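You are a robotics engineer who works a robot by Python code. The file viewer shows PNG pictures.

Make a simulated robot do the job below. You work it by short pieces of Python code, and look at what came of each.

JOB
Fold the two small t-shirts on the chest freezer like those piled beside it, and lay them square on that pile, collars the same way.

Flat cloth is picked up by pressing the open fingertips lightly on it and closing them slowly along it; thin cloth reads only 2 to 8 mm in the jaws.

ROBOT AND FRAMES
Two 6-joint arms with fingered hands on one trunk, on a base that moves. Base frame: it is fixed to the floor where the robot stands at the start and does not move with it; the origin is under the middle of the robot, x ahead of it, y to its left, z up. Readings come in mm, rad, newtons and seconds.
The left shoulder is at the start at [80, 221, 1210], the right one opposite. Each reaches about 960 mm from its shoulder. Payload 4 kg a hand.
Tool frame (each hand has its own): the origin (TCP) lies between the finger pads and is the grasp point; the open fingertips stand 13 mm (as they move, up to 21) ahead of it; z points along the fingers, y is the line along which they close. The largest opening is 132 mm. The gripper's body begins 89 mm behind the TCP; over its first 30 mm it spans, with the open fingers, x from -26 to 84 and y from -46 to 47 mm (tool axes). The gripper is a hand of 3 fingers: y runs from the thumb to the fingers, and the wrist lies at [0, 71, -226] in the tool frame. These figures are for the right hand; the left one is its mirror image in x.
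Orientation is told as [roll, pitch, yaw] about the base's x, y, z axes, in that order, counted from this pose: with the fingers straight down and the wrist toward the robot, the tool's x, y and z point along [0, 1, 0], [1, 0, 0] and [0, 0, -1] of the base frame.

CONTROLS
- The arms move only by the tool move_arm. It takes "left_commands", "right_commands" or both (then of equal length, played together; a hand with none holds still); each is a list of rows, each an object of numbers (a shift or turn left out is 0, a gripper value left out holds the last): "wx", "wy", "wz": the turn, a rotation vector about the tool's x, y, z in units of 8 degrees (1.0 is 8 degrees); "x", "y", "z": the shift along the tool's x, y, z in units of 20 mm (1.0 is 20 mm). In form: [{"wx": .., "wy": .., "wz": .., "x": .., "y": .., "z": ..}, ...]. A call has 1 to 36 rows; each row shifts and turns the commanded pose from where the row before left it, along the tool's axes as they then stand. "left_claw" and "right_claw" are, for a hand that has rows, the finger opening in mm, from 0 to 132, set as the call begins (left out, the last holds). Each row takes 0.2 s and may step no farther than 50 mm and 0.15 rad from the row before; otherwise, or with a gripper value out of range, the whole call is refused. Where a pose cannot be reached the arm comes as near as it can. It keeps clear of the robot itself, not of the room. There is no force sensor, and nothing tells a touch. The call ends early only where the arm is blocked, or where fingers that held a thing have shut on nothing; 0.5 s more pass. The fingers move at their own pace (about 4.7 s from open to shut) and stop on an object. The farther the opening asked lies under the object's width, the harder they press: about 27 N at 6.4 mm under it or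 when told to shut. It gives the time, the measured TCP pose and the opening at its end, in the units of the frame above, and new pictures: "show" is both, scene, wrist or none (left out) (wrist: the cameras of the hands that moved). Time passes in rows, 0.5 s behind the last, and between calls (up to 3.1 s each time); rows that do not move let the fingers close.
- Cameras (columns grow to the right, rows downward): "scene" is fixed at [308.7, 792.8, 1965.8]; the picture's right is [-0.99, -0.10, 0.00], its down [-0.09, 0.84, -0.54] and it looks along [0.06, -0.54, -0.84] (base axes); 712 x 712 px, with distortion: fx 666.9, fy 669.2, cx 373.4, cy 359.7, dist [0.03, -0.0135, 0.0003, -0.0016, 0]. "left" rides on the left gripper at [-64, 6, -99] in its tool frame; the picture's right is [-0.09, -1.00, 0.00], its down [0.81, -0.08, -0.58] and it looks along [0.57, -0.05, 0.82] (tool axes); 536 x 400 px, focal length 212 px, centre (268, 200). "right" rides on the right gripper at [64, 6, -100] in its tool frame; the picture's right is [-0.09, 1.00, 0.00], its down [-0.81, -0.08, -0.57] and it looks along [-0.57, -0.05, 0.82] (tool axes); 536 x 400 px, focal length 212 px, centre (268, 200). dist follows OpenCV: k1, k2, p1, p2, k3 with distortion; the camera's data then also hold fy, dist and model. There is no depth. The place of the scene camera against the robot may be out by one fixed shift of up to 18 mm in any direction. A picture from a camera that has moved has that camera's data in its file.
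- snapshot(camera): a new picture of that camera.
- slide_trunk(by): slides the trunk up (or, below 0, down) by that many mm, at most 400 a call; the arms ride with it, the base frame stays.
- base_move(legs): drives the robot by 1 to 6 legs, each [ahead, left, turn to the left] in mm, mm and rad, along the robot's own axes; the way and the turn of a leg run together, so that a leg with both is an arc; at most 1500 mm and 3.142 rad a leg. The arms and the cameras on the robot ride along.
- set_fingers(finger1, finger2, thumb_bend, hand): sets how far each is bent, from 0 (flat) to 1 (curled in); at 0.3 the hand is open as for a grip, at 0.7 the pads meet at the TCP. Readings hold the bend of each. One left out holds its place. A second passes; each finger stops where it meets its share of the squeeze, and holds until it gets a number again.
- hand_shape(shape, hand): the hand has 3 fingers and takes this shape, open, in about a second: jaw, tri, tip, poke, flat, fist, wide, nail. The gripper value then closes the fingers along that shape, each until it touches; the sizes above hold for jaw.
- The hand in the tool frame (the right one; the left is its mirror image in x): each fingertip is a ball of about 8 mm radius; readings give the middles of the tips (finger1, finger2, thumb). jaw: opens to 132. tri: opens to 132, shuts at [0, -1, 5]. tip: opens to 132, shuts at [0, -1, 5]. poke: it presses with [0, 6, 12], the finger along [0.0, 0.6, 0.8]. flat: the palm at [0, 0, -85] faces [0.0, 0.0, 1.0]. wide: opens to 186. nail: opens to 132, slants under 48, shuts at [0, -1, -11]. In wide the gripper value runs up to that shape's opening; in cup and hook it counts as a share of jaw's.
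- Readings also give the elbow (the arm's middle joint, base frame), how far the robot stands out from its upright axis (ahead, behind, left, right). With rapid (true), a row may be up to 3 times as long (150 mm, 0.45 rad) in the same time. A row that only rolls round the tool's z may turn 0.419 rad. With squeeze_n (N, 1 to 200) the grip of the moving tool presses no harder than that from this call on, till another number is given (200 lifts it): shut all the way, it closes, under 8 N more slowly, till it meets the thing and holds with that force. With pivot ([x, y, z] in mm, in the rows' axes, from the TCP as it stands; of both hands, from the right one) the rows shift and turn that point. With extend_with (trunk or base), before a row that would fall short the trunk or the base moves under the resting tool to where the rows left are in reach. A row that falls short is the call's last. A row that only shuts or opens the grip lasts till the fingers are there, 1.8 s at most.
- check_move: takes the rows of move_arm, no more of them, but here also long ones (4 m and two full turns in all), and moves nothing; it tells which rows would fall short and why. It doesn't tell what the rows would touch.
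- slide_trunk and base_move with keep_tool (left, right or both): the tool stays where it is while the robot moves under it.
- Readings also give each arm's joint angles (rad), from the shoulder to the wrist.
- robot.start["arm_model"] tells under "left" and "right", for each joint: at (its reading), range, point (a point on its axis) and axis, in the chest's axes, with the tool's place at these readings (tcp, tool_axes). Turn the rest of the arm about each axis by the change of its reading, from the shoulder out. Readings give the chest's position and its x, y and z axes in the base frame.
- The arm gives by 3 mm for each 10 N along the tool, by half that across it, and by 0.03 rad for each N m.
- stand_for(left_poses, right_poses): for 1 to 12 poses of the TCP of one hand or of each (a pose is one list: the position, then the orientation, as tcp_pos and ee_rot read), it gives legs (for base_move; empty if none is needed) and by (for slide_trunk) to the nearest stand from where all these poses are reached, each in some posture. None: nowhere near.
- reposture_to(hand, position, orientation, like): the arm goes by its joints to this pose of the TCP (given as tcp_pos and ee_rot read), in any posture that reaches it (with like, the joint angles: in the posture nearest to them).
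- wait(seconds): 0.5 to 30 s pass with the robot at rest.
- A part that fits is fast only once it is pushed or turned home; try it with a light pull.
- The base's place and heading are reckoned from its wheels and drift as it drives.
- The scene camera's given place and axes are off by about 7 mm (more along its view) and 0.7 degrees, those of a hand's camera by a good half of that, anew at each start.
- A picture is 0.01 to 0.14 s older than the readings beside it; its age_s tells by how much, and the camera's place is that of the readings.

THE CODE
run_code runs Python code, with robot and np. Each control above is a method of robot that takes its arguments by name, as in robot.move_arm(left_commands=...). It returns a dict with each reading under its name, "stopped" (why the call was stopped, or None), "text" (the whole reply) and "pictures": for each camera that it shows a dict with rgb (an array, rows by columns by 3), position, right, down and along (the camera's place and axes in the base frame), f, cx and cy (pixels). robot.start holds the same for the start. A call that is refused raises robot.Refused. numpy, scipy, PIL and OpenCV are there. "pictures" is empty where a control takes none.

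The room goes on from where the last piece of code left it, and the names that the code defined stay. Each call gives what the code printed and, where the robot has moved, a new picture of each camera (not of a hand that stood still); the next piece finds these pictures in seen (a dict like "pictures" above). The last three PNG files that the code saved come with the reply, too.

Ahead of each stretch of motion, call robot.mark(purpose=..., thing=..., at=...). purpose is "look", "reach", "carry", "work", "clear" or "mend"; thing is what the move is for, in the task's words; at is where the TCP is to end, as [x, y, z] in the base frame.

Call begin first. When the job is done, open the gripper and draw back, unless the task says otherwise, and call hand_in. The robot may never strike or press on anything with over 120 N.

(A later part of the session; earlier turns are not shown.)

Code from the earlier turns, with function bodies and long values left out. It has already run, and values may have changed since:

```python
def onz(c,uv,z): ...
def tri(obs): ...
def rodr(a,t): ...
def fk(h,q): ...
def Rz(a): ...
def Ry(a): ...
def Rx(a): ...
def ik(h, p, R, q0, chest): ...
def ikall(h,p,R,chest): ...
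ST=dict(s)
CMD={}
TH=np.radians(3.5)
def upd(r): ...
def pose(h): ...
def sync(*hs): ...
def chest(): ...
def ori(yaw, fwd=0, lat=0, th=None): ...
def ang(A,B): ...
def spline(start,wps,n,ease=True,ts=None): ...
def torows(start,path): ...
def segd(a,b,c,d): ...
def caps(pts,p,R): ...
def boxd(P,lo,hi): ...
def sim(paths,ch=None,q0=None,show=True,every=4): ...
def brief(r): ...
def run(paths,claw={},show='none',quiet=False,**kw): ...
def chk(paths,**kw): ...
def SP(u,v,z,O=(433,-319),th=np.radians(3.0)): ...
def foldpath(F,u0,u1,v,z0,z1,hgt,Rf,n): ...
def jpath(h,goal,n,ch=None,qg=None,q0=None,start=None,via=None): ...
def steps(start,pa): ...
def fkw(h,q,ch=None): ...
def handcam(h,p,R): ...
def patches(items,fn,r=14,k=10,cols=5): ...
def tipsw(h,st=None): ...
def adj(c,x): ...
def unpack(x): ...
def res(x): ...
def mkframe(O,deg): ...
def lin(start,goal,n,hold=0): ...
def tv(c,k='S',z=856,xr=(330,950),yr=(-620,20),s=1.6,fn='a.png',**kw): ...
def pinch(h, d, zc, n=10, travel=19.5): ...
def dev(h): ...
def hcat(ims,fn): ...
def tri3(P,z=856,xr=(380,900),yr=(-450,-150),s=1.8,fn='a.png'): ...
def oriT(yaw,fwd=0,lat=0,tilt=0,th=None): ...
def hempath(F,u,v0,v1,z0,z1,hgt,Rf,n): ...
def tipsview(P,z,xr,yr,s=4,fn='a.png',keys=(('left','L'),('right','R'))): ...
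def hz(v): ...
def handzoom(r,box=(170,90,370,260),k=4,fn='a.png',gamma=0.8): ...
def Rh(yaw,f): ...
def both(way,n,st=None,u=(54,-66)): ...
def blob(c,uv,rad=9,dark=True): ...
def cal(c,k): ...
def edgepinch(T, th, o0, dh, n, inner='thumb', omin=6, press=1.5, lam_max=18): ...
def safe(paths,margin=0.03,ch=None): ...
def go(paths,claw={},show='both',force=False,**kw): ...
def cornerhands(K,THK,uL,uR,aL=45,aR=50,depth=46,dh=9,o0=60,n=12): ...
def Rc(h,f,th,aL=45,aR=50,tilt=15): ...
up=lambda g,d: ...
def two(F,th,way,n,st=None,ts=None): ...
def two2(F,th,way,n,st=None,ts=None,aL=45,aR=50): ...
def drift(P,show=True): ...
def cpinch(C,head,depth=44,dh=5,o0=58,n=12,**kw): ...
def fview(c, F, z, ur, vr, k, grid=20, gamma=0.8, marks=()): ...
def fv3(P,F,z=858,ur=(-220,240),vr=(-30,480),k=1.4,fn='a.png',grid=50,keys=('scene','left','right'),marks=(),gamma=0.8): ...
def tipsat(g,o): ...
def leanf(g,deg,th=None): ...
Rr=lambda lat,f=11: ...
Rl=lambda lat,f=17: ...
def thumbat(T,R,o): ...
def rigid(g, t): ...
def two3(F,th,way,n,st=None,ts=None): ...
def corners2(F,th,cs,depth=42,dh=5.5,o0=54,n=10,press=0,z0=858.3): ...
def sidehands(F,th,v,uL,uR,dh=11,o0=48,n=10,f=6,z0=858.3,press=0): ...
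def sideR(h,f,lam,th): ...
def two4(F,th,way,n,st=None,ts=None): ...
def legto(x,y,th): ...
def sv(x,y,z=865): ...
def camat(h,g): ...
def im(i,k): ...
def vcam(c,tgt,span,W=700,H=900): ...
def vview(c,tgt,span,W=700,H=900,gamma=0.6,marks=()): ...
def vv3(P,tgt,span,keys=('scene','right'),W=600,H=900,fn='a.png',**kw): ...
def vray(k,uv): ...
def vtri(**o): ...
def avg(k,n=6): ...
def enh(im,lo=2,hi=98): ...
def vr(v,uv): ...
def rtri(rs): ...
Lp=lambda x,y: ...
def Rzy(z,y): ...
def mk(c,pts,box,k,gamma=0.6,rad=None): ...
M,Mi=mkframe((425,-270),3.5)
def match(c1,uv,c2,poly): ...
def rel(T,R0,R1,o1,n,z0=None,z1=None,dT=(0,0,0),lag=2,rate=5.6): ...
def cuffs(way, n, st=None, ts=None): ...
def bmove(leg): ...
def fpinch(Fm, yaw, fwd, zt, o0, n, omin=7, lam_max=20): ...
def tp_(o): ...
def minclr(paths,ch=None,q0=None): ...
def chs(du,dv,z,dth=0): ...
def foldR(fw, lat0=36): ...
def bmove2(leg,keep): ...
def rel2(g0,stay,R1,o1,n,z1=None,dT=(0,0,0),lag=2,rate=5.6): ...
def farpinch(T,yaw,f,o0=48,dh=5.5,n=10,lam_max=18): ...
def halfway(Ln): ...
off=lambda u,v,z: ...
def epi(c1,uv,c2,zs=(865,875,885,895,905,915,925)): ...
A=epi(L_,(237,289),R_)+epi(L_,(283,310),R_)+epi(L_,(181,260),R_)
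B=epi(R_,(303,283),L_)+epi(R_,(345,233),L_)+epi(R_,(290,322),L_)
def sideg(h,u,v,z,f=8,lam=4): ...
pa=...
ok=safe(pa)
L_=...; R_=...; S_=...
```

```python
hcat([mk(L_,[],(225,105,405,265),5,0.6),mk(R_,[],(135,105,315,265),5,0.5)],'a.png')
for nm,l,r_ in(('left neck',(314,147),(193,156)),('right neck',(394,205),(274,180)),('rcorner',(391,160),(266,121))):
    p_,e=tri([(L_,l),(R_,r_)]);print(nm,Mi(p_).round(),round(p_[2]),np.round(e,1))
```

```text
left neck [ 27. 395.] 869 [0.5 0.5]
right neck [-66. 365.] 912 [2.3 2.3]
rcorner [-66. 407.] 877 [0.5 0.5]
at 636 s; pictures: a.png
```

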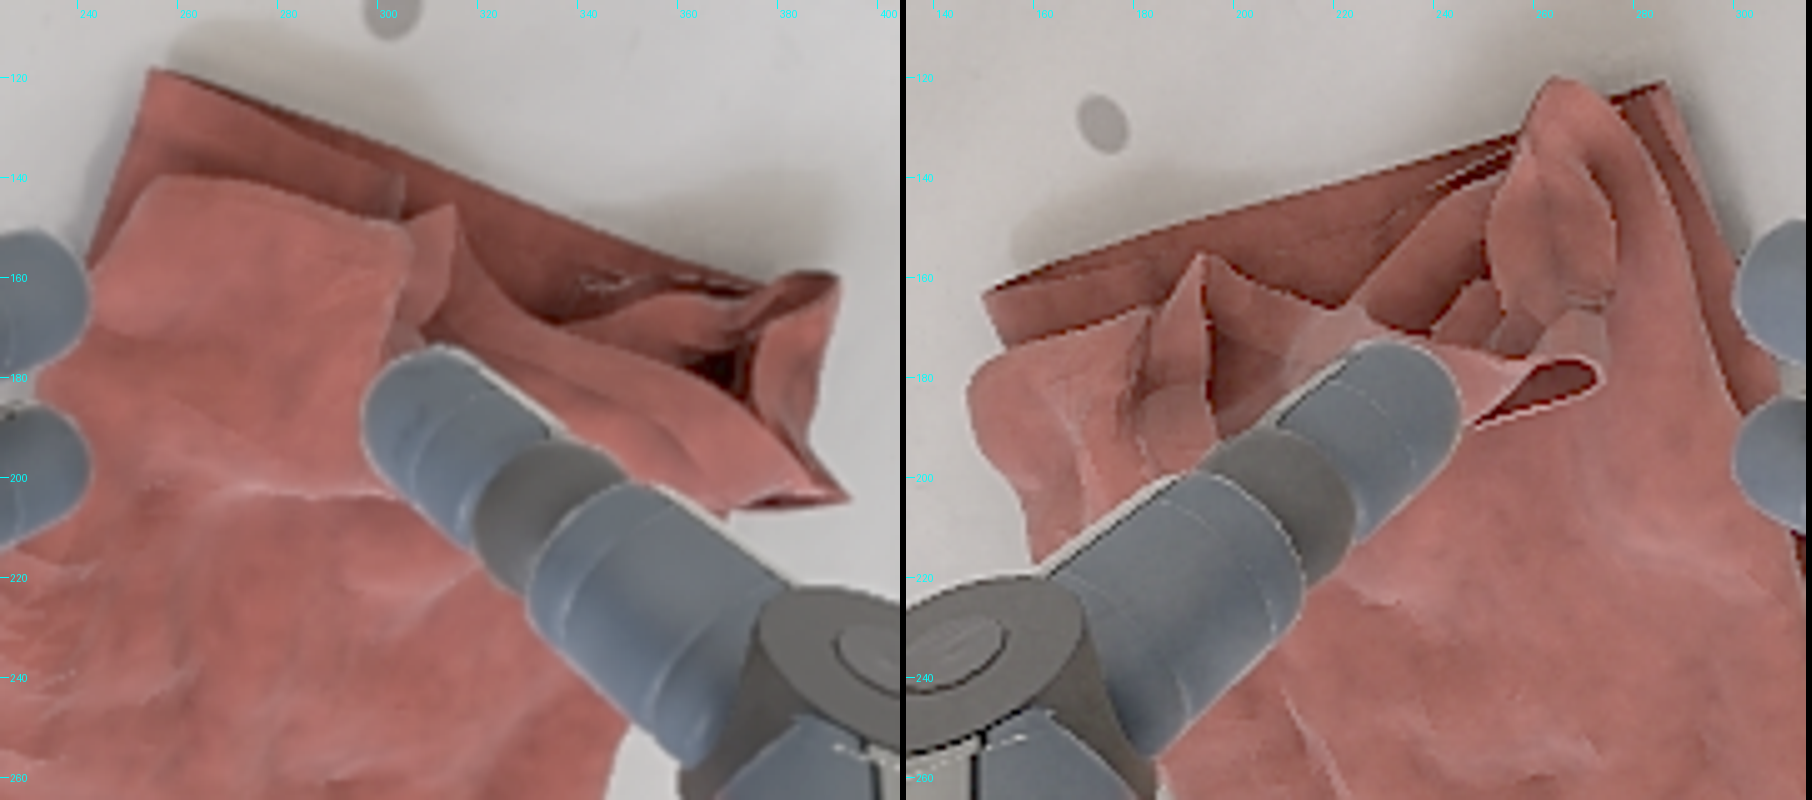

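```python
gl=sideg('left',66,285,884,f=8,lam=3)
a=spline(CMD['left'],[sideg('left',70,300,925,8,5),gl],9)
b=spline(CMD['right'],[sideg('right',-48,322,935,8,3),sideg('right',-40,318,905,8,1)],9)
b2=spline(b[-1],[sideg('right',-39,345,903,9,1),sideg('right',-35,378,899,9,1),sideg('right',-30,400,893,8,1)],11)
pa={'left':a+[gl]*11,'right':b+b2}
sim(pa,every=4);ok=safe(pa)
t=robot.check_move(**{h+'_commands':torows(CMD[h],p_) for h,p_ in pa.items()})['text'];print(ok,t[:60],minclr(pa)[:3])
if ok and t.startswith('every') and minclr(pa)[0]>10:
    robot.mark(purpose='work',thing='collar of the red t-shirt',at=pa['right'][-1][0].tolist())
    r=go(pa,show='both');P={k:avg(k,4) for k in('scene','left','right')}
    fv3(P,M,z=878,ur=(-130,140),vr=(180,450),k=2.3,fn='a.png',grid=20,gamma=0.65)
    L_=cal(P['left'],'L');R_=cal(P['right'],'R');S_=cal(P['scene'],'S')
```

```text
0 | l [ 783 -159  963] q[-0.13  0.63  1.24  0.78 -1.41  1.94] e0 dq0.02 freezer172 | r [ 796 -325  965] q[ 0.01  0.64  1.23  0.84 -1.52  1.83] e0 dq0.03 freezer174  self103 
 4 | l [ 727 -180  933] q[-0.19  0.53  1.36  0.75 -1.53  1.86] e0 dq0.03 freezer143 | r [ 755 -304  945] q[-0.05  0.57  1.32  0.77 -1.63  1.77] e0 dq0.03 freezer156  self52 
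 8 | l [ 705 -187  884] q[-0.22  0.46  1.33  0.7  -1.48  1.8 ] e0 dq0.02 freezer95 | r [ 745 -291  905] q[-0.1   0.55  1.26  0.7  -1.59  1.71] e0 dq0.02 freezer116  self24 
12 | l [ 705 -187  884] q[-0.22  0.46  1.33  0.7  -1.48  1.8 ] e0 dq0.00 freezer95 | r [ 772 -288  903] q[-0.1   0.62  1.13  0.7  -1.53  1.66] e0 dq0.04 freezer114  self32 
16 | l [ 705 -187  884] q[-0.22  0.46  1.33  0.7  -1.48  1.8 ] e0 dq0.00 freezer95 | r [ 809 -281  898] q[-0.1   0.76  0.86  0.7  -1.44  1.58] e0 dq0.08 freezer109  self49 
19 | l [ 705 -187  884] q[-0.22  0.46  1.33  0.7  -1.48  1.8 ] e0 dq0.00 freezer95 | r [ 826 -276  893] q[-0.11  0.87  0.65  0.72 -1.36  1.52] e0 dq0.06 freezer104  self59 
True every row is in reach
left fingertips at the last pose, as n (np.float64(24.236254544373935), 3.1885375253393903e-12, {'left': array([0.22, 0.63, 0.  , 1.36, 0.78, 1.54, 1.94]), 'right': array([0.11, 0.87, 0.  , 1.32, 0.84, 1.65, 1.83])})
t 641.3 stopped None
left [ 704.6 -185.3  883.8] dev [-0.84  1.42 -0.2 ] rot0.004 open 33.3 q [-0.22  0.46  1.35  0.69 -1.49  1.81] tips [[-12.6, 25.3, 5.3], [11.8, 24.6, 4.7], [1.0, -25.1, 3.1]]
right [ 826.8 -273.8  892.8] dev [ 0.71  1.72 -0.2 ] rot0.002 open 32.6 q [-0.11  0.87  0.67  0.71 -1.37  1.52] tips [[12.2, 25.2, 5.3], [-12.1, 24.1, 5.5], [-0.1, -25.2, 4.0]]
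at 641 s; pictures: scene, right, left, a.png
```

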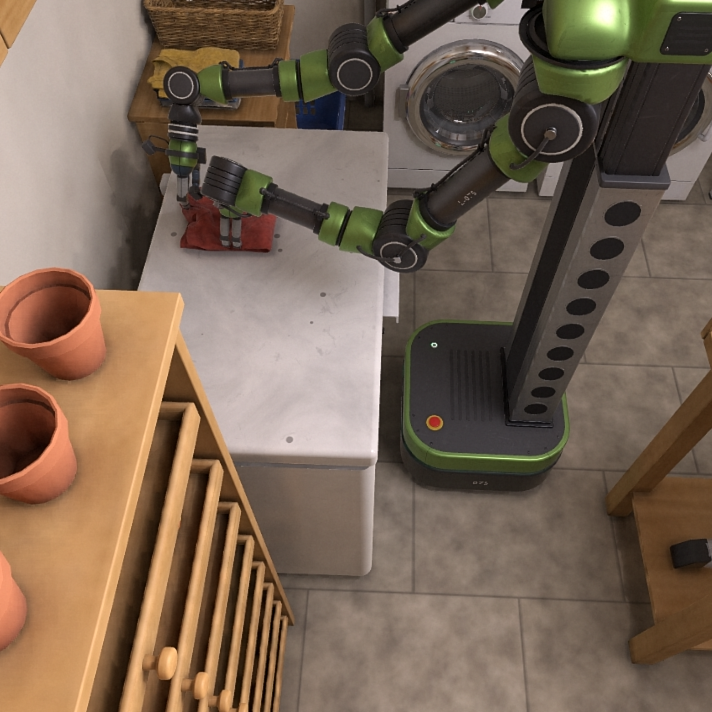

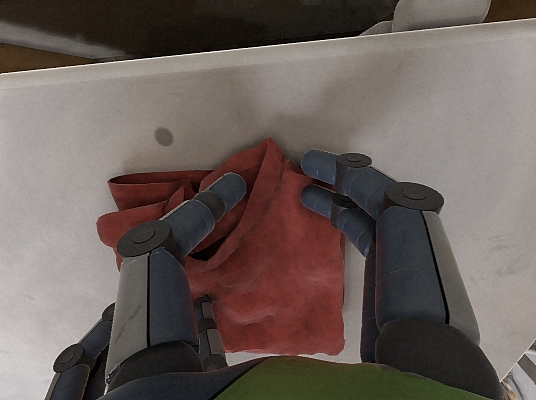

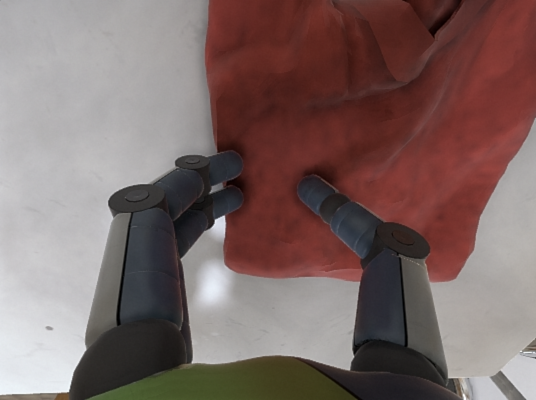

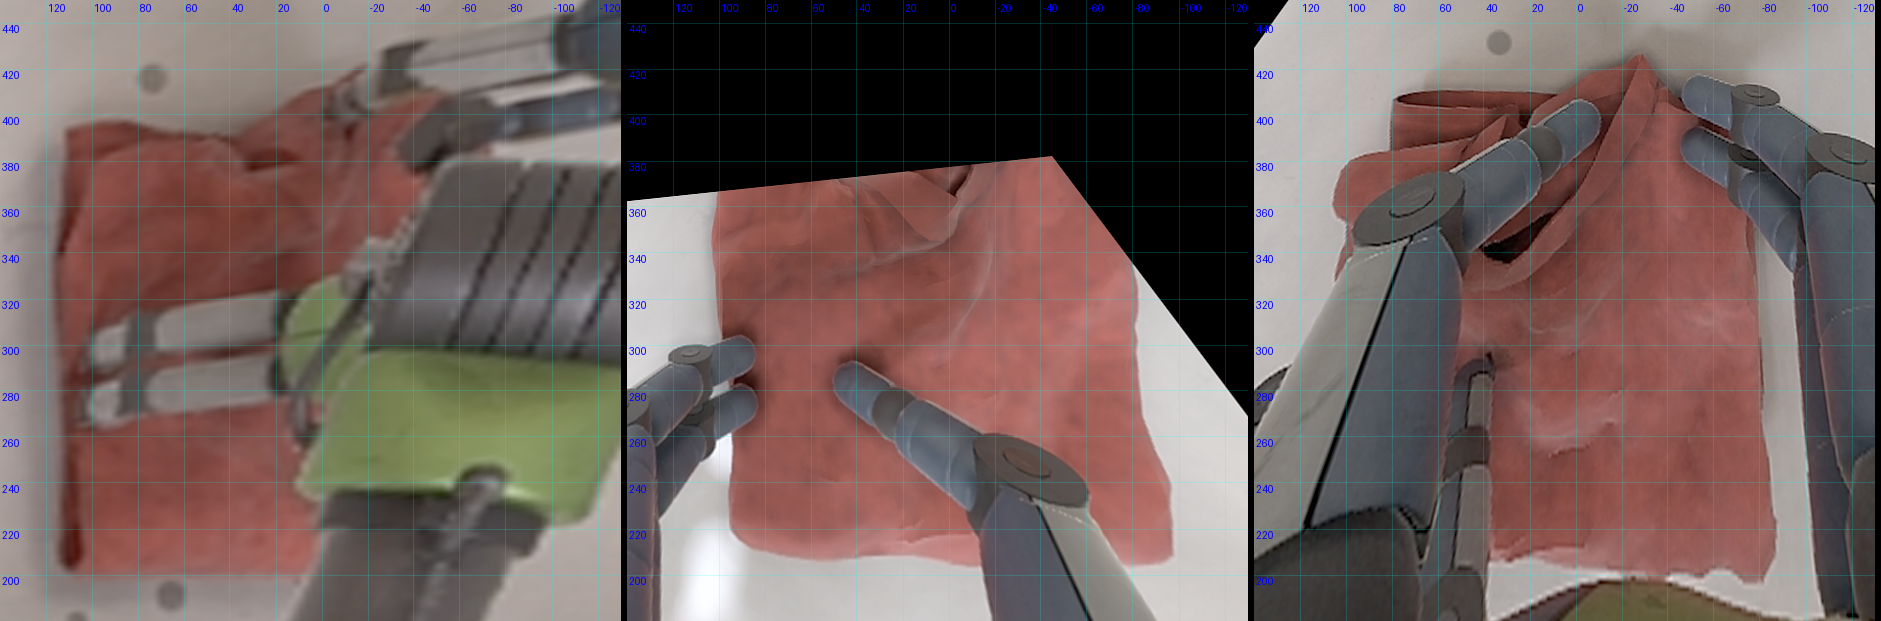

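```python
b=spline(CMD['right'],[sideg('right',-30,401,879,7,1)],3);b+=[b[-1]]
b+=spline(b[-1],[sideg('right',-34,400,912,8,1),sideg('right',-70,385,955,8,6)],9)
a=[CMD['left']]*4+spline(CMD['left'],[sideg('left',68,290,918,8,3),sideg('left',76,372,950,8,4)],9)
pa={'left':a,'right':b}
ok=safe(pa);print(ok,minclr(pa)[:3])
if ok and minclr(pa)[0]>10:
    robot.mark(purpose='work',thing='collar of the red t-shirt',at=b[2][0].tolist())
    r=go(pa,show='both');P={k:avg(k,4) for k in('scene','left','right')}
    fv3(P,M,z=878,ur=(-130,140),vr=(180,450),k=2.3,fn='a.png',grid=20,gamma=0.65)
    L_=cal(P['left'],'L');R_=cal(P['right'],'R');S_=cal(P['scene'],'S')
    hcat([mk(L_,[],(205,85,405,265),4.5,0.6),mk(R_,[],(125,85,325,265),4.5,0.5)],'b.png')
```

```text
True (np.float64(55.191241654155846), 1.4447658305562562e-11, {'left': array([0.22, 0.75, 0.  , 1.38, 0.73, 1.57, 1.85]), 'right': array([0.11, 0.93, 0.  , 0.98, 0.8 , 1.6 , 1.61])})
t 644.3 stopped None
left [ 790.8 -170.6  949.5] dev [-0.87  0.83 -0.5 ] rot0.006 open 33.3 q [-0.17  0.74  1.05  0.73 -1.51  1.76] tips [[-12.6, 25.3, 5.3], [11.8, 24.6, 4.7], [1.0, -25.1, 3.1]]
right [ 813.7 -314.7  954.4] dev [ 0.14  1.67 -0.6 ] rot0.003 open 32.6 q [-0.02  0.78  1.    0.8  -1.6   1.62] tips [[12.2, 25.2, 5.3], [-12.1, 24.1, 5.5], [-0.1, -25.2, 4.0]]
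at 644 s; pictures: scene, right, left, a.png, b.png
```

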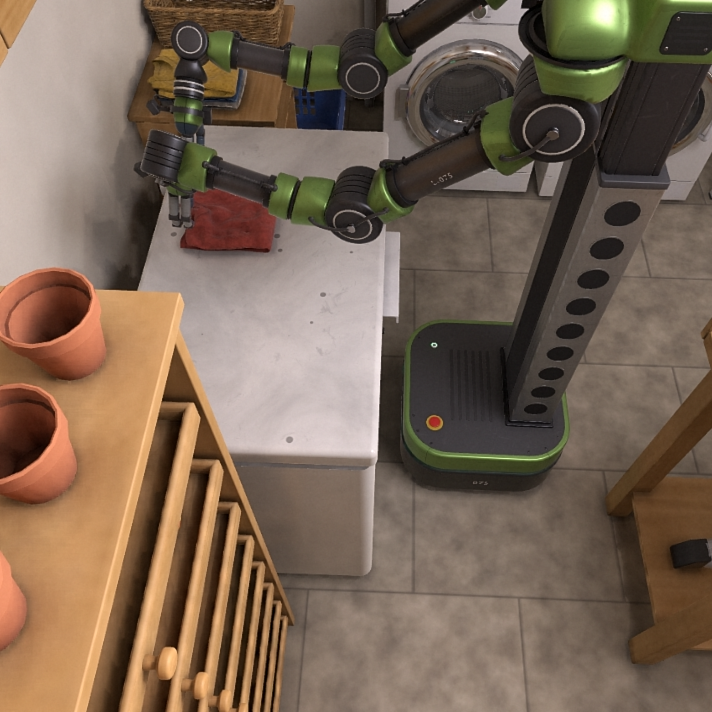

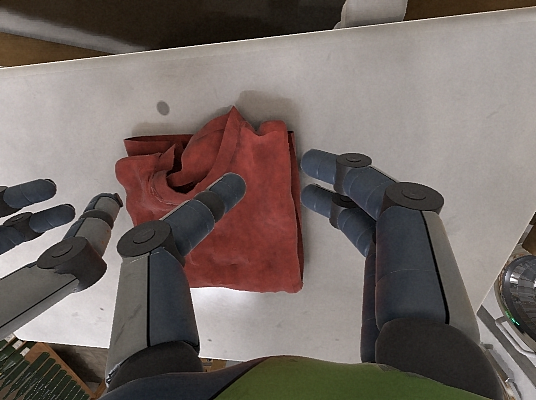

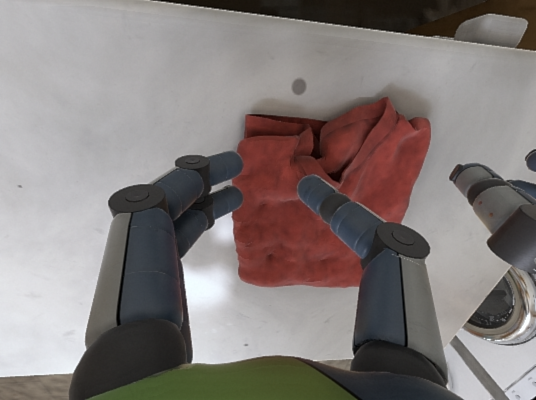

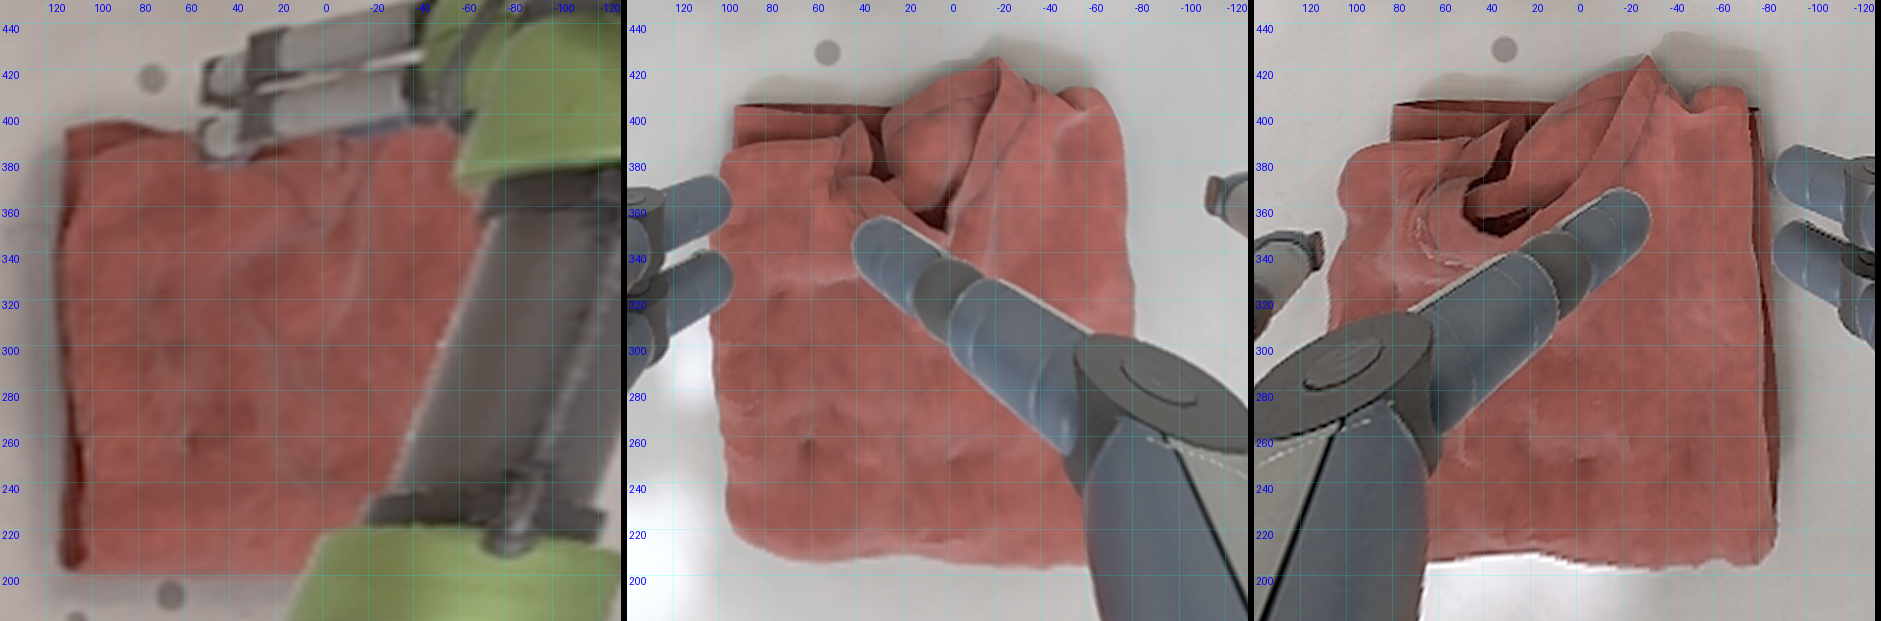

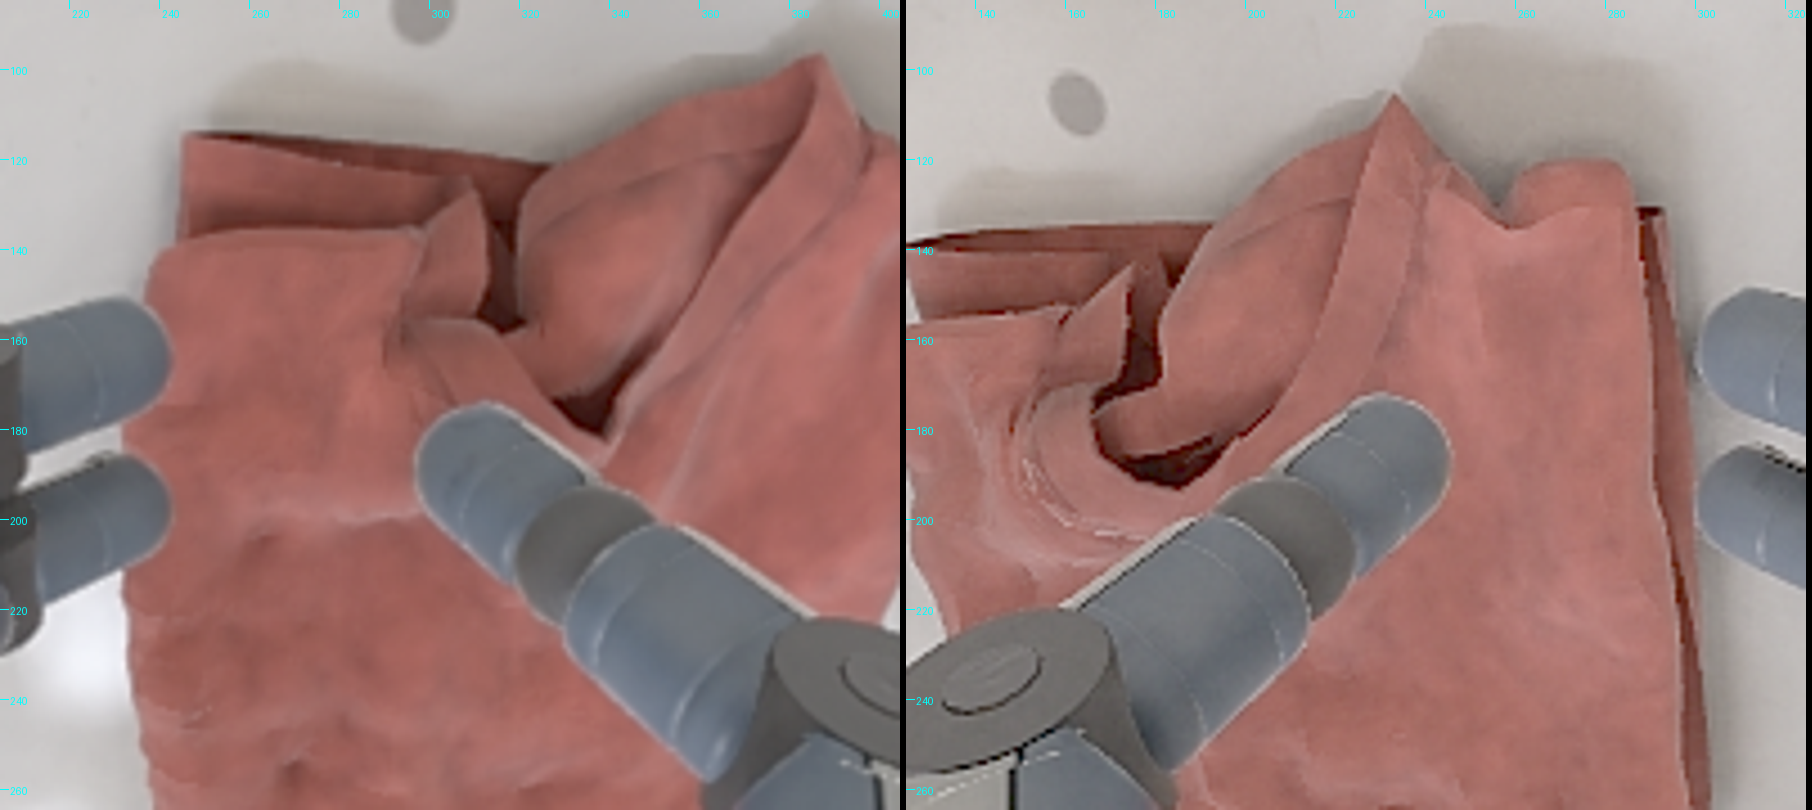

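```python
gr=sideg('right',-50,268,884,8,3)
b=spline(CMD['right'],[sideg('right',-56,285,925,8,4),gr],9)+[gr]*6
a=spline(CMD['left'],[sideg('left',60,342,925,8,2),sideg('left',57,342,908,8,1)],8)
a+=spline(a[-1],[sideg('left',58,353,896,8,1),sideg('left',59,362,884,8,1)],6)+[sideg('left',59,362,884,8,1)]
cs=sidehands(M,TH,v=325,uL=58,uR=-43,f=5,z0=858.8)
hl=cs['left'][0](48,62);hr=cs['right'][0](48,62)
a2=spline(a[-1],[sideg('left',61,361,912,8,3),hl],9);b2=spline(b[-1],[sideg('right',-53,272,912,8,4),hr],9)
pa={'left':a+a2,'right':b+b2}
ok=safe(pa);print(ok,minclr(pa)[:3])
if ok and minclr(pa)[0]>10:
    robot.mark(purpose='work',thing='left shoulder of the red t-shirt',at=a[-1][0].tolist())
    r=go({'left':a,'right':b},show='none')
    robot.mark(purpose='reach',thing='side edges of the folded red t-shirt',at=hl[0].tolist())
    r=go({'left':a2,'right':b2},{'left':48,'right':48},show='both');P={k:avg(k,4) for k in('scene','left','right')};print(drift(P))
    fv3(P,M,z=872,ur=(-130,140),vr=(180,450),k=2.3,fn='a.png',grid=20,gamma=0.65,marks=list(tipsat(cs['left'][0](48,0),48))+list(tipsat(cs['right'][0](48,0),48)))
    L_=cal(P['left'],'L');R_=cal(P['right'],'R');S_=cal(P['scene'],'S')
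```

```text
True (np.float64(41.19405949813182), 1.7484738412104204e-11, {'left': array([0.23, 0.73, 0.  , 1.2 , 0.85, 1.57, 1.79]), 'right': array([0.08, 0.73, 0.  , 1.49, 0.88, 1.7 , 1.75])})
t 648.3 stopped None
left [ 782.  -187.7  883.9] dev [-0.72  1.31 -0.1 ] rot0.003 open 33.3 q [-0.21  0.72  0.91  0.68 -1.37  1.69] tips [[-12.6, 25.3, 5.3], [11.8, 24.6, 4.7], [1.0, -25.1, 3.1]]
right [ 696.2 -302.4  883.4] dev [ 0.65  1.15 -0.6 ] rot0.006 open 32.6 q [-0.08  0.39  1.45  0.74 -1.62  1.71] tips [[12.2, 25.2, 5.3], [-12.1, 24.1, 5.5], [-0.1, -25.2, 4.0]]
t 650.7 stopped None
left [ 743.3 -158.4  930.1] dev [-0.55  1.17 -0.44] rot0.002 open 48.8 q [-0.12  0.6   1.23  0.85 -1.58  1.77] tips [[-12.3, 32.1, 5.0], [11.5, 33.1, 5.2], [0.3, -32.7, 4.5]]
right [ 754.9 -324.6  930.1] dev [ 0.88  1.18 -0.44] rot0.004 open 47.7 q [ 0.01  0.61  1.21  0.88 -1.69  1.68] tips [[11.8, 31.9, 5.0], [-11.9, 32.3, 5.2], [0.5, -33.1, 4.1]]
left 4 [-7.15 -3.85]
[-7.15 -3.85  0.  ]
at 651 s; pictures: scene, right, left, a.png
```

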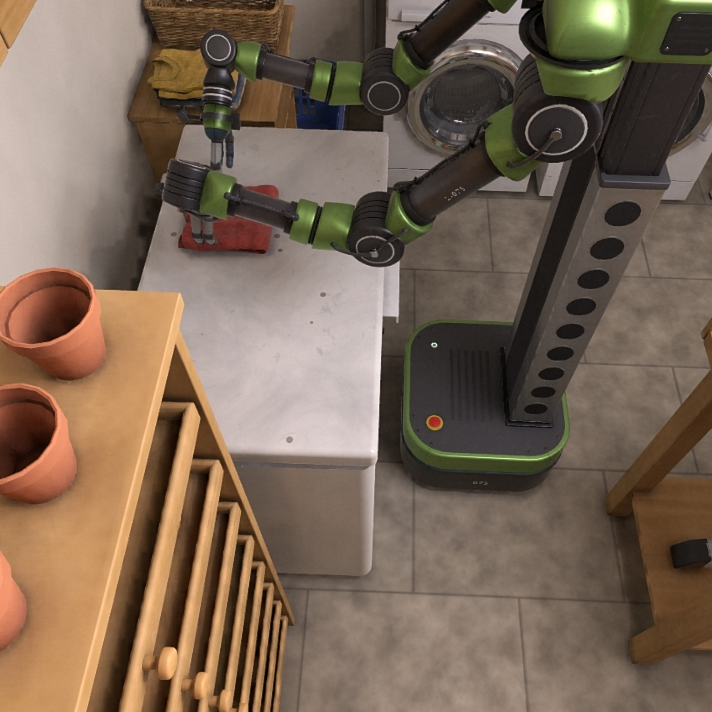

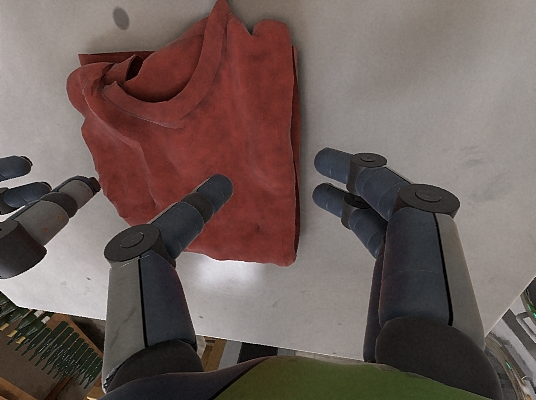

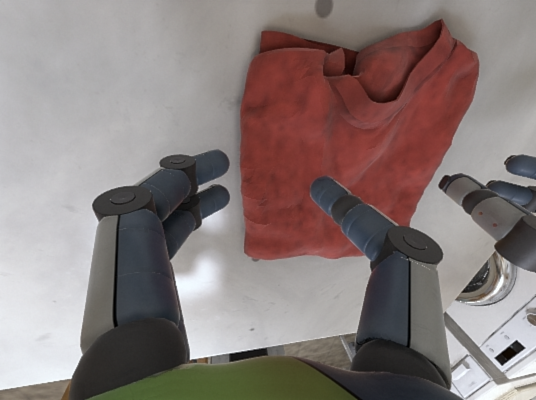

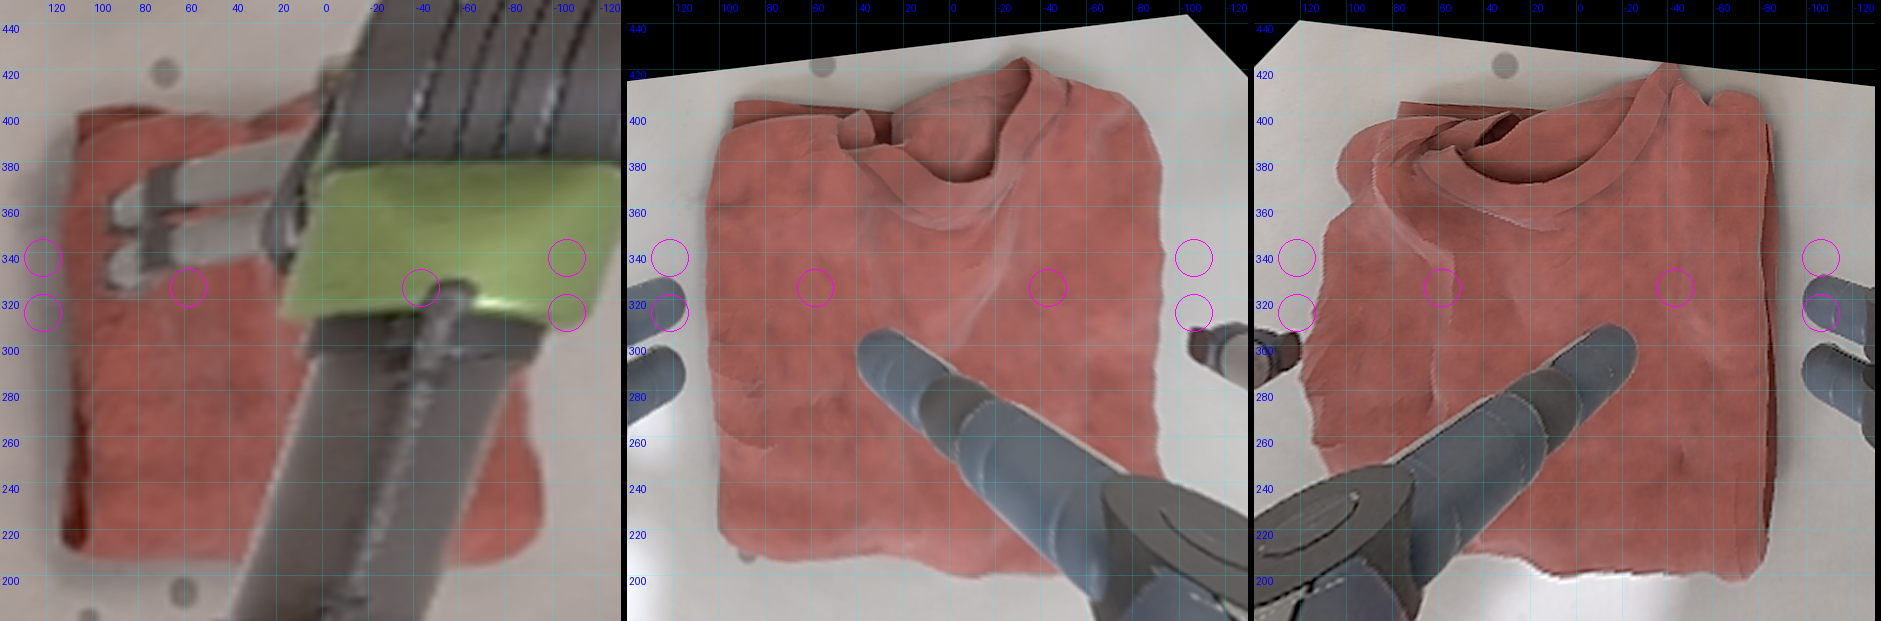

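```python
cs=sidehands(M,TH,v=324,uL=59,uR=-44,f=5,z0=858.8)
pa={h:spline(CMD[h],[cs[h][0](48,20),cs[h][0](48,0.5)],7) for h in cs}
full={h:pa[h]+cs[h][1] for h in cs};print(minclr(full)[:3])
robot.mark(purpose='reach',thing='side edges of the folded red t-shirt',at=cs['right'][1][-1][0].tolist())
r=go(pa,show='none');assert not r['stopped']
r=go({h:cs[h][1] for h in cs},{'left':0,'right':0},show='both');P=r['pictures']
print(Mi(CMD['left'][0]),Mi(CMD['right'][0]),CMD['left'][0][2])
L_=cal(P['left'],'L');R_=cal(P['right'],'R')
hcat([mk(L_,[],(170,50,420,300),3.4,0.65),mk(R_,[],(120,50,370,300),3.4,0.5)],'a.png')
```

```text
(np.float64(81.28671501279325), 6.149243360585317e-13, {'left': array([0.12, 0.6 , 0.  , 1.19, 1.01, 1.56, 1.76]), 'right': array([0.04, 0.61, 0.  , 1.19, 1.01, 1.68, 1.66])})
t 652.5 stopped None
left [ 741.7 -157.6  870.4] dev [-1.09  1.03  1.36] rot0.002 open 48.8 q [-0.11  0.58  1.07  0.85 -1.47  1.65] tips [[-12.3, 32.1, 5.0], [11.5, 33.1, 5.2], [0.3, -32.7, 4.5]]
right [ 754.3 -325.6  870.7] dev [1.22 1.24 1.66] rot0.005 open 48.1 q [ 0.01  0.59  1.05  0.87 -1.58  1.55] tips [[11.8, 31.9, 5.0], [-12.5, 30.4, 5.2], [0.5, -33.1, 4.1]]
t 655.1 stopped None
left [ 742.8 -176.   870.5] dev [-1.16  1.66  0.63] rot0.002 open 0.0 q [-0.1   0.59  1.02  1.   -1.45  1.58] tips [[-11.9, 3.8, 7.2], [11.7, 5.8, 6.7], [-0.1, -15.2, 6.4]]
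right [ 753.5 -306.4  869.8] dev [ 1.58  1.41 -0.07] rot0.003 open 0.0 q [ 0.03  0.61  0.98  1.01 -1.57  1.48] tips [[12.2, 11.1, 5.3], [-12.2, 7.5, 6.6], [0.0, -13.6, 6.0]]
[ 72.69 324.  ] [-57.69 324.  ] 869.8723220931948
at 655 s; pictures: scene, right, left, a.png
```

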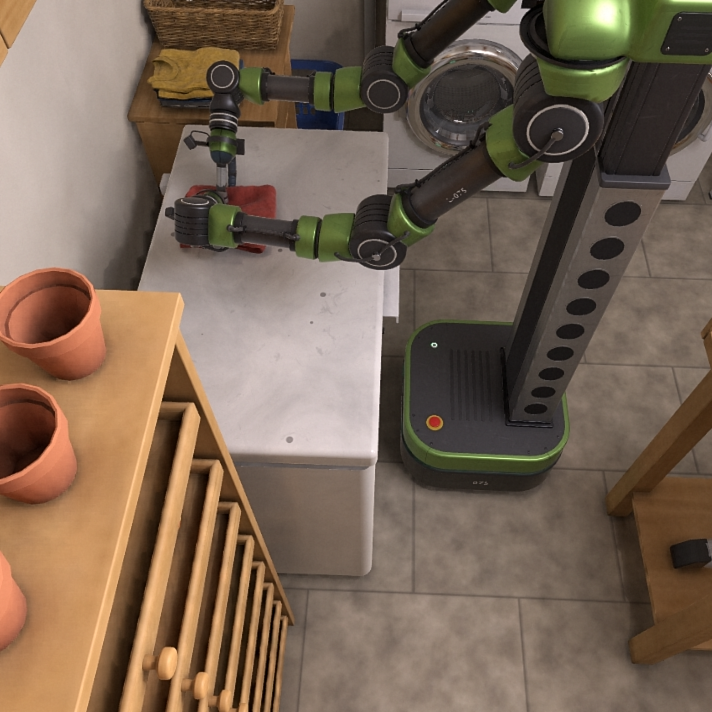

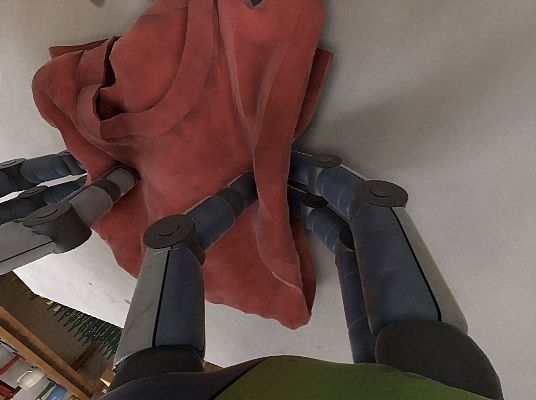

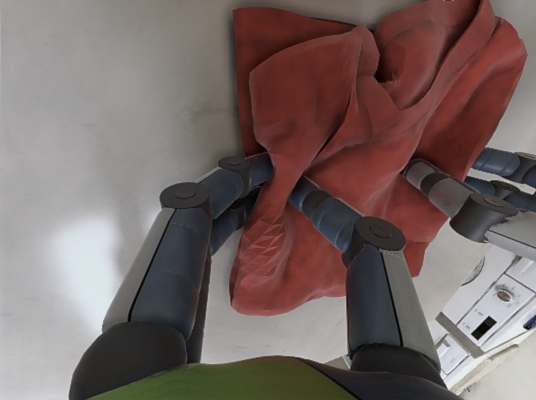

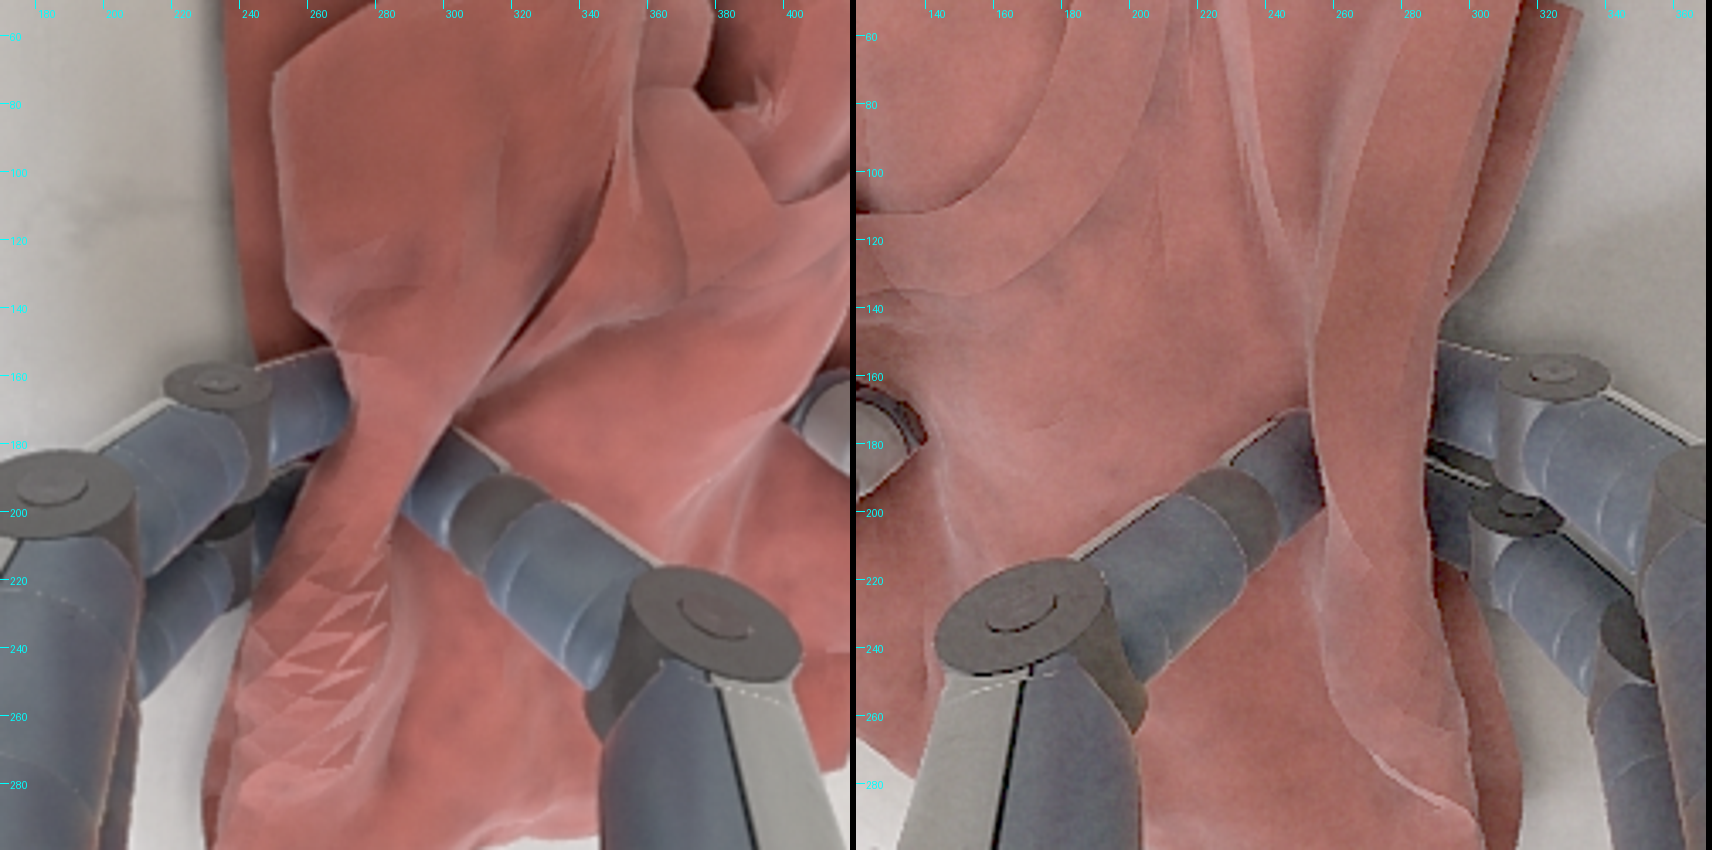

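```python
P={k:avg(k,5) for k in('scene','left','right')}
L_=cal(P['left'],'L');R_=cal(P['right'],'R');S_=cal(P['scene'],'S')
tl=CMD['left'][0]+np.array(ST['left_fingertips'])@CMD['left'][1].T;tr=CMD['right'][0]+np.array(ST['right_fingertips'])@CMD['right'][1].T
print([(Mi(t).round(),t[2].round(1)) for t in list(tl)+list(tr)])
hcat([fview(L_,M,858,(20,140),(200,420),4,10,0.55,marks=tl),fview(R_,M,858,(-125,-5),(200,420),4,10,0.45,marks=tr),mk(R_,[],(0,100,160,260),5,0.45)],'a.png')
mk(S_,[],(165,190,295,270),8,0.6).save('b.png')
```

```text
[(array([ 74., 337.]), np.float64(862.9)), (array([ 76., 313.]), np.float64(860.7)), (array([ 56., 324.]), np.float64(868.5)), (array([-67., 337.]), np.float64(862.5)), (array([-63., 313.]), np.float64(860.2)), (array([-43., 324.]), np.float64(868.4))]
at 658 s; pictures: a.png, b.png
```

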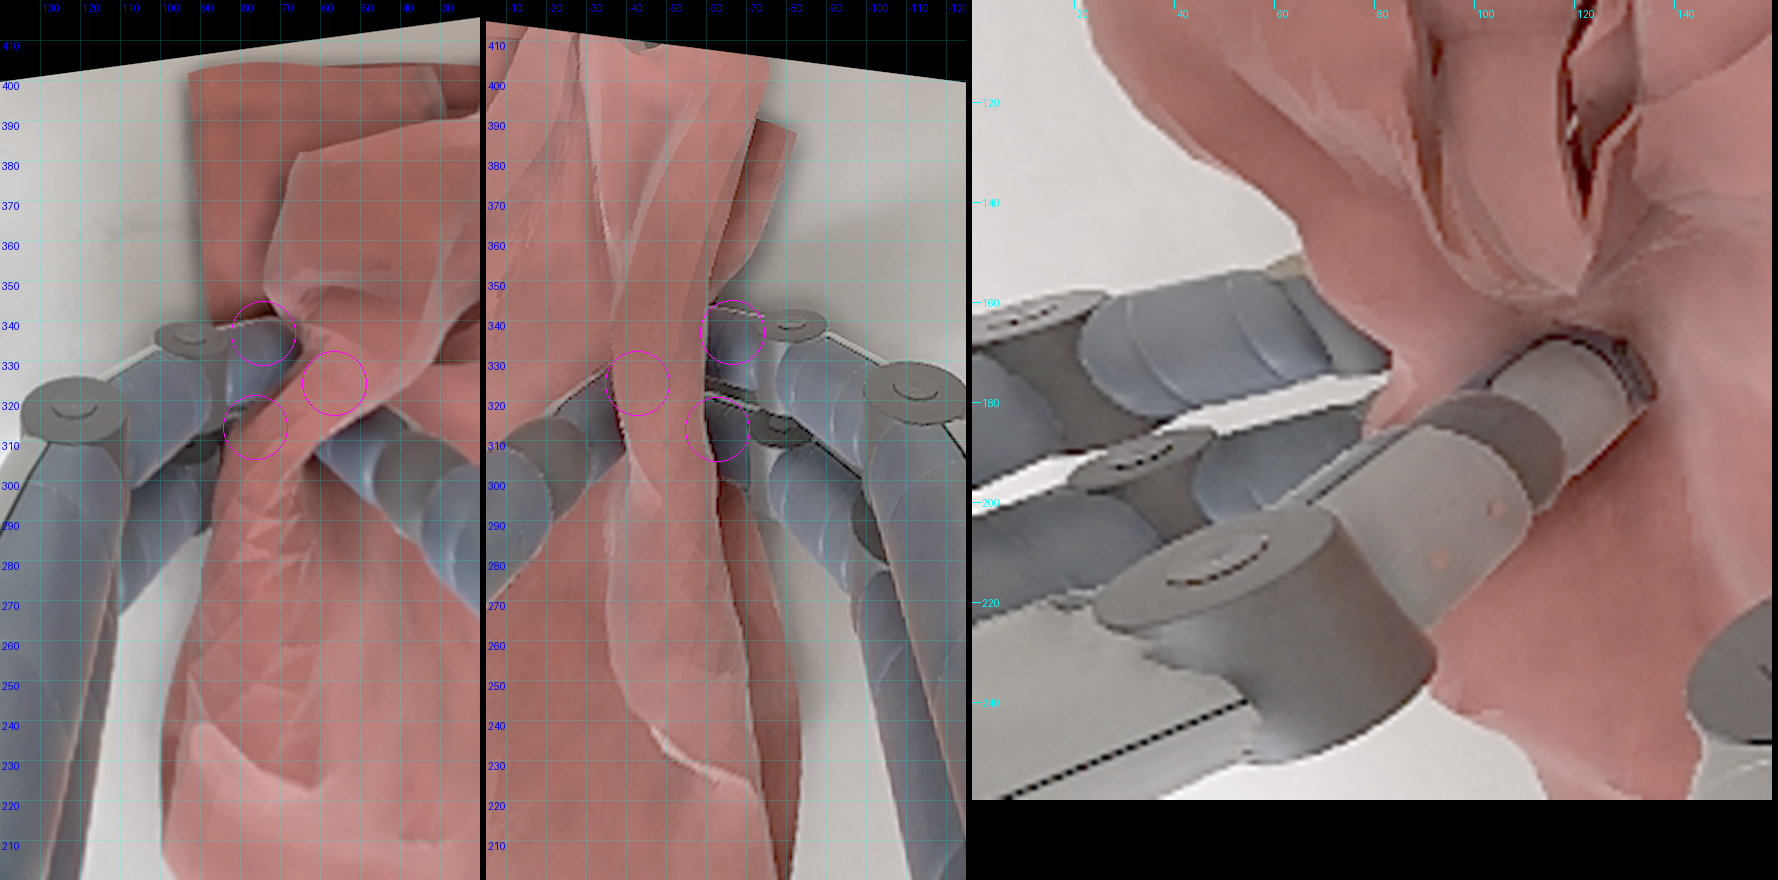

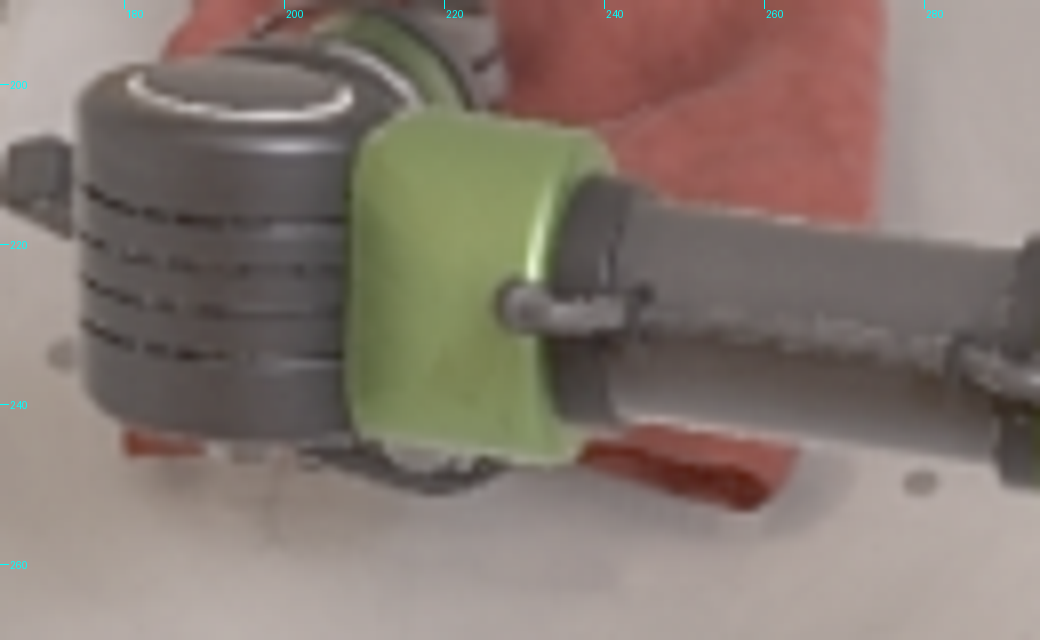

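```python
atN,pinN=edgepinch(M(58,324,870),TH-np.pi/2,52,13,11,omin=9,press=0,lam_max=27)
g0=CMD['left']
op=[]
for i in range(12):
    o=float(np.clip(9+5.6*(i-2.0),9,52));t=min(1,(i+1)/8)
    ga=cs['left'][0](o,1.0)
    op.append(leanf(ga,-4*t,TH))
end=leanf(atN(52,0),1,TH)
op+=spline(op[-1],[end],2)
pinN=[leanf(g,1,TH) for g in pinN]
print([t.round(1) for t in tipsat(end,52)[:,2]],tipsat(pinN[-1],6)[:,2],minclr({'left':op+pinN,'right':[CMD['right']]})[:3])
robot.mark(purpose='mend',thing='left edge of the folded red t-shirt',at=pinN[-1][0].tolist())
r=go({'left':op},{'left':52},show='both');P=r['pictures'];L_=cal(P['left'],'L')
tl=pose('left')[0]+np.array(ST['left_fingertips'])@pose('left')[1].T;print([(Mi(t).round(),t[2].round(1)) for t in tl])
hcat([fview(L_,M,858,(20,150),(200,420),4,10,0.55,marks=tl),mk(L_,[],(170,20,420,320),3,0.65)],'a.png')
```

```text
[np.float64(856.2), np.float64(856.6), np.float64(870.3)] [858.27 858.69 869.59] (np.float64(81.29056193997084), 5.3433792535016916e-12, {'left': array([0.11, 0.67, 0.  , 0.97, 1.18, 1.49, 1.66]), 'right': array([0.04, 0.61, 0.  , 0.97, 1.01, 1.57, 1.48])})
t 661.4 stopped None
left [ 741.9 -156.   870.1] dev [-0.84  1.7   2.38] rot0.005 open 52.5 q [-0.1   0.64  0.97  0.88 -1.5   1.66] tips [[-11.8, 33.8, 5.2], [12.1, 33.2, 5.1], [0.1, -36.0, 3.3]]
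right [ 753.1 -305.9  870. ] dev [1.18 1.91 0.13] rot0.004 open 0.0 q [ 0.03  0.61  0.98  1.01 -1.57  1.48] tips [[11.4, 8.6, 5.2], [-12.2, 6.6, 6.0], [0.2, -11.4, 5.1]]
[(array([127., 335.]), np.float64(859.0)), (array([126., 311.]), np.float64(858.8)), (array([ 58., 323.]), np.float64(873.5))]
at 661 s; pictures: scene, left, a.png
```

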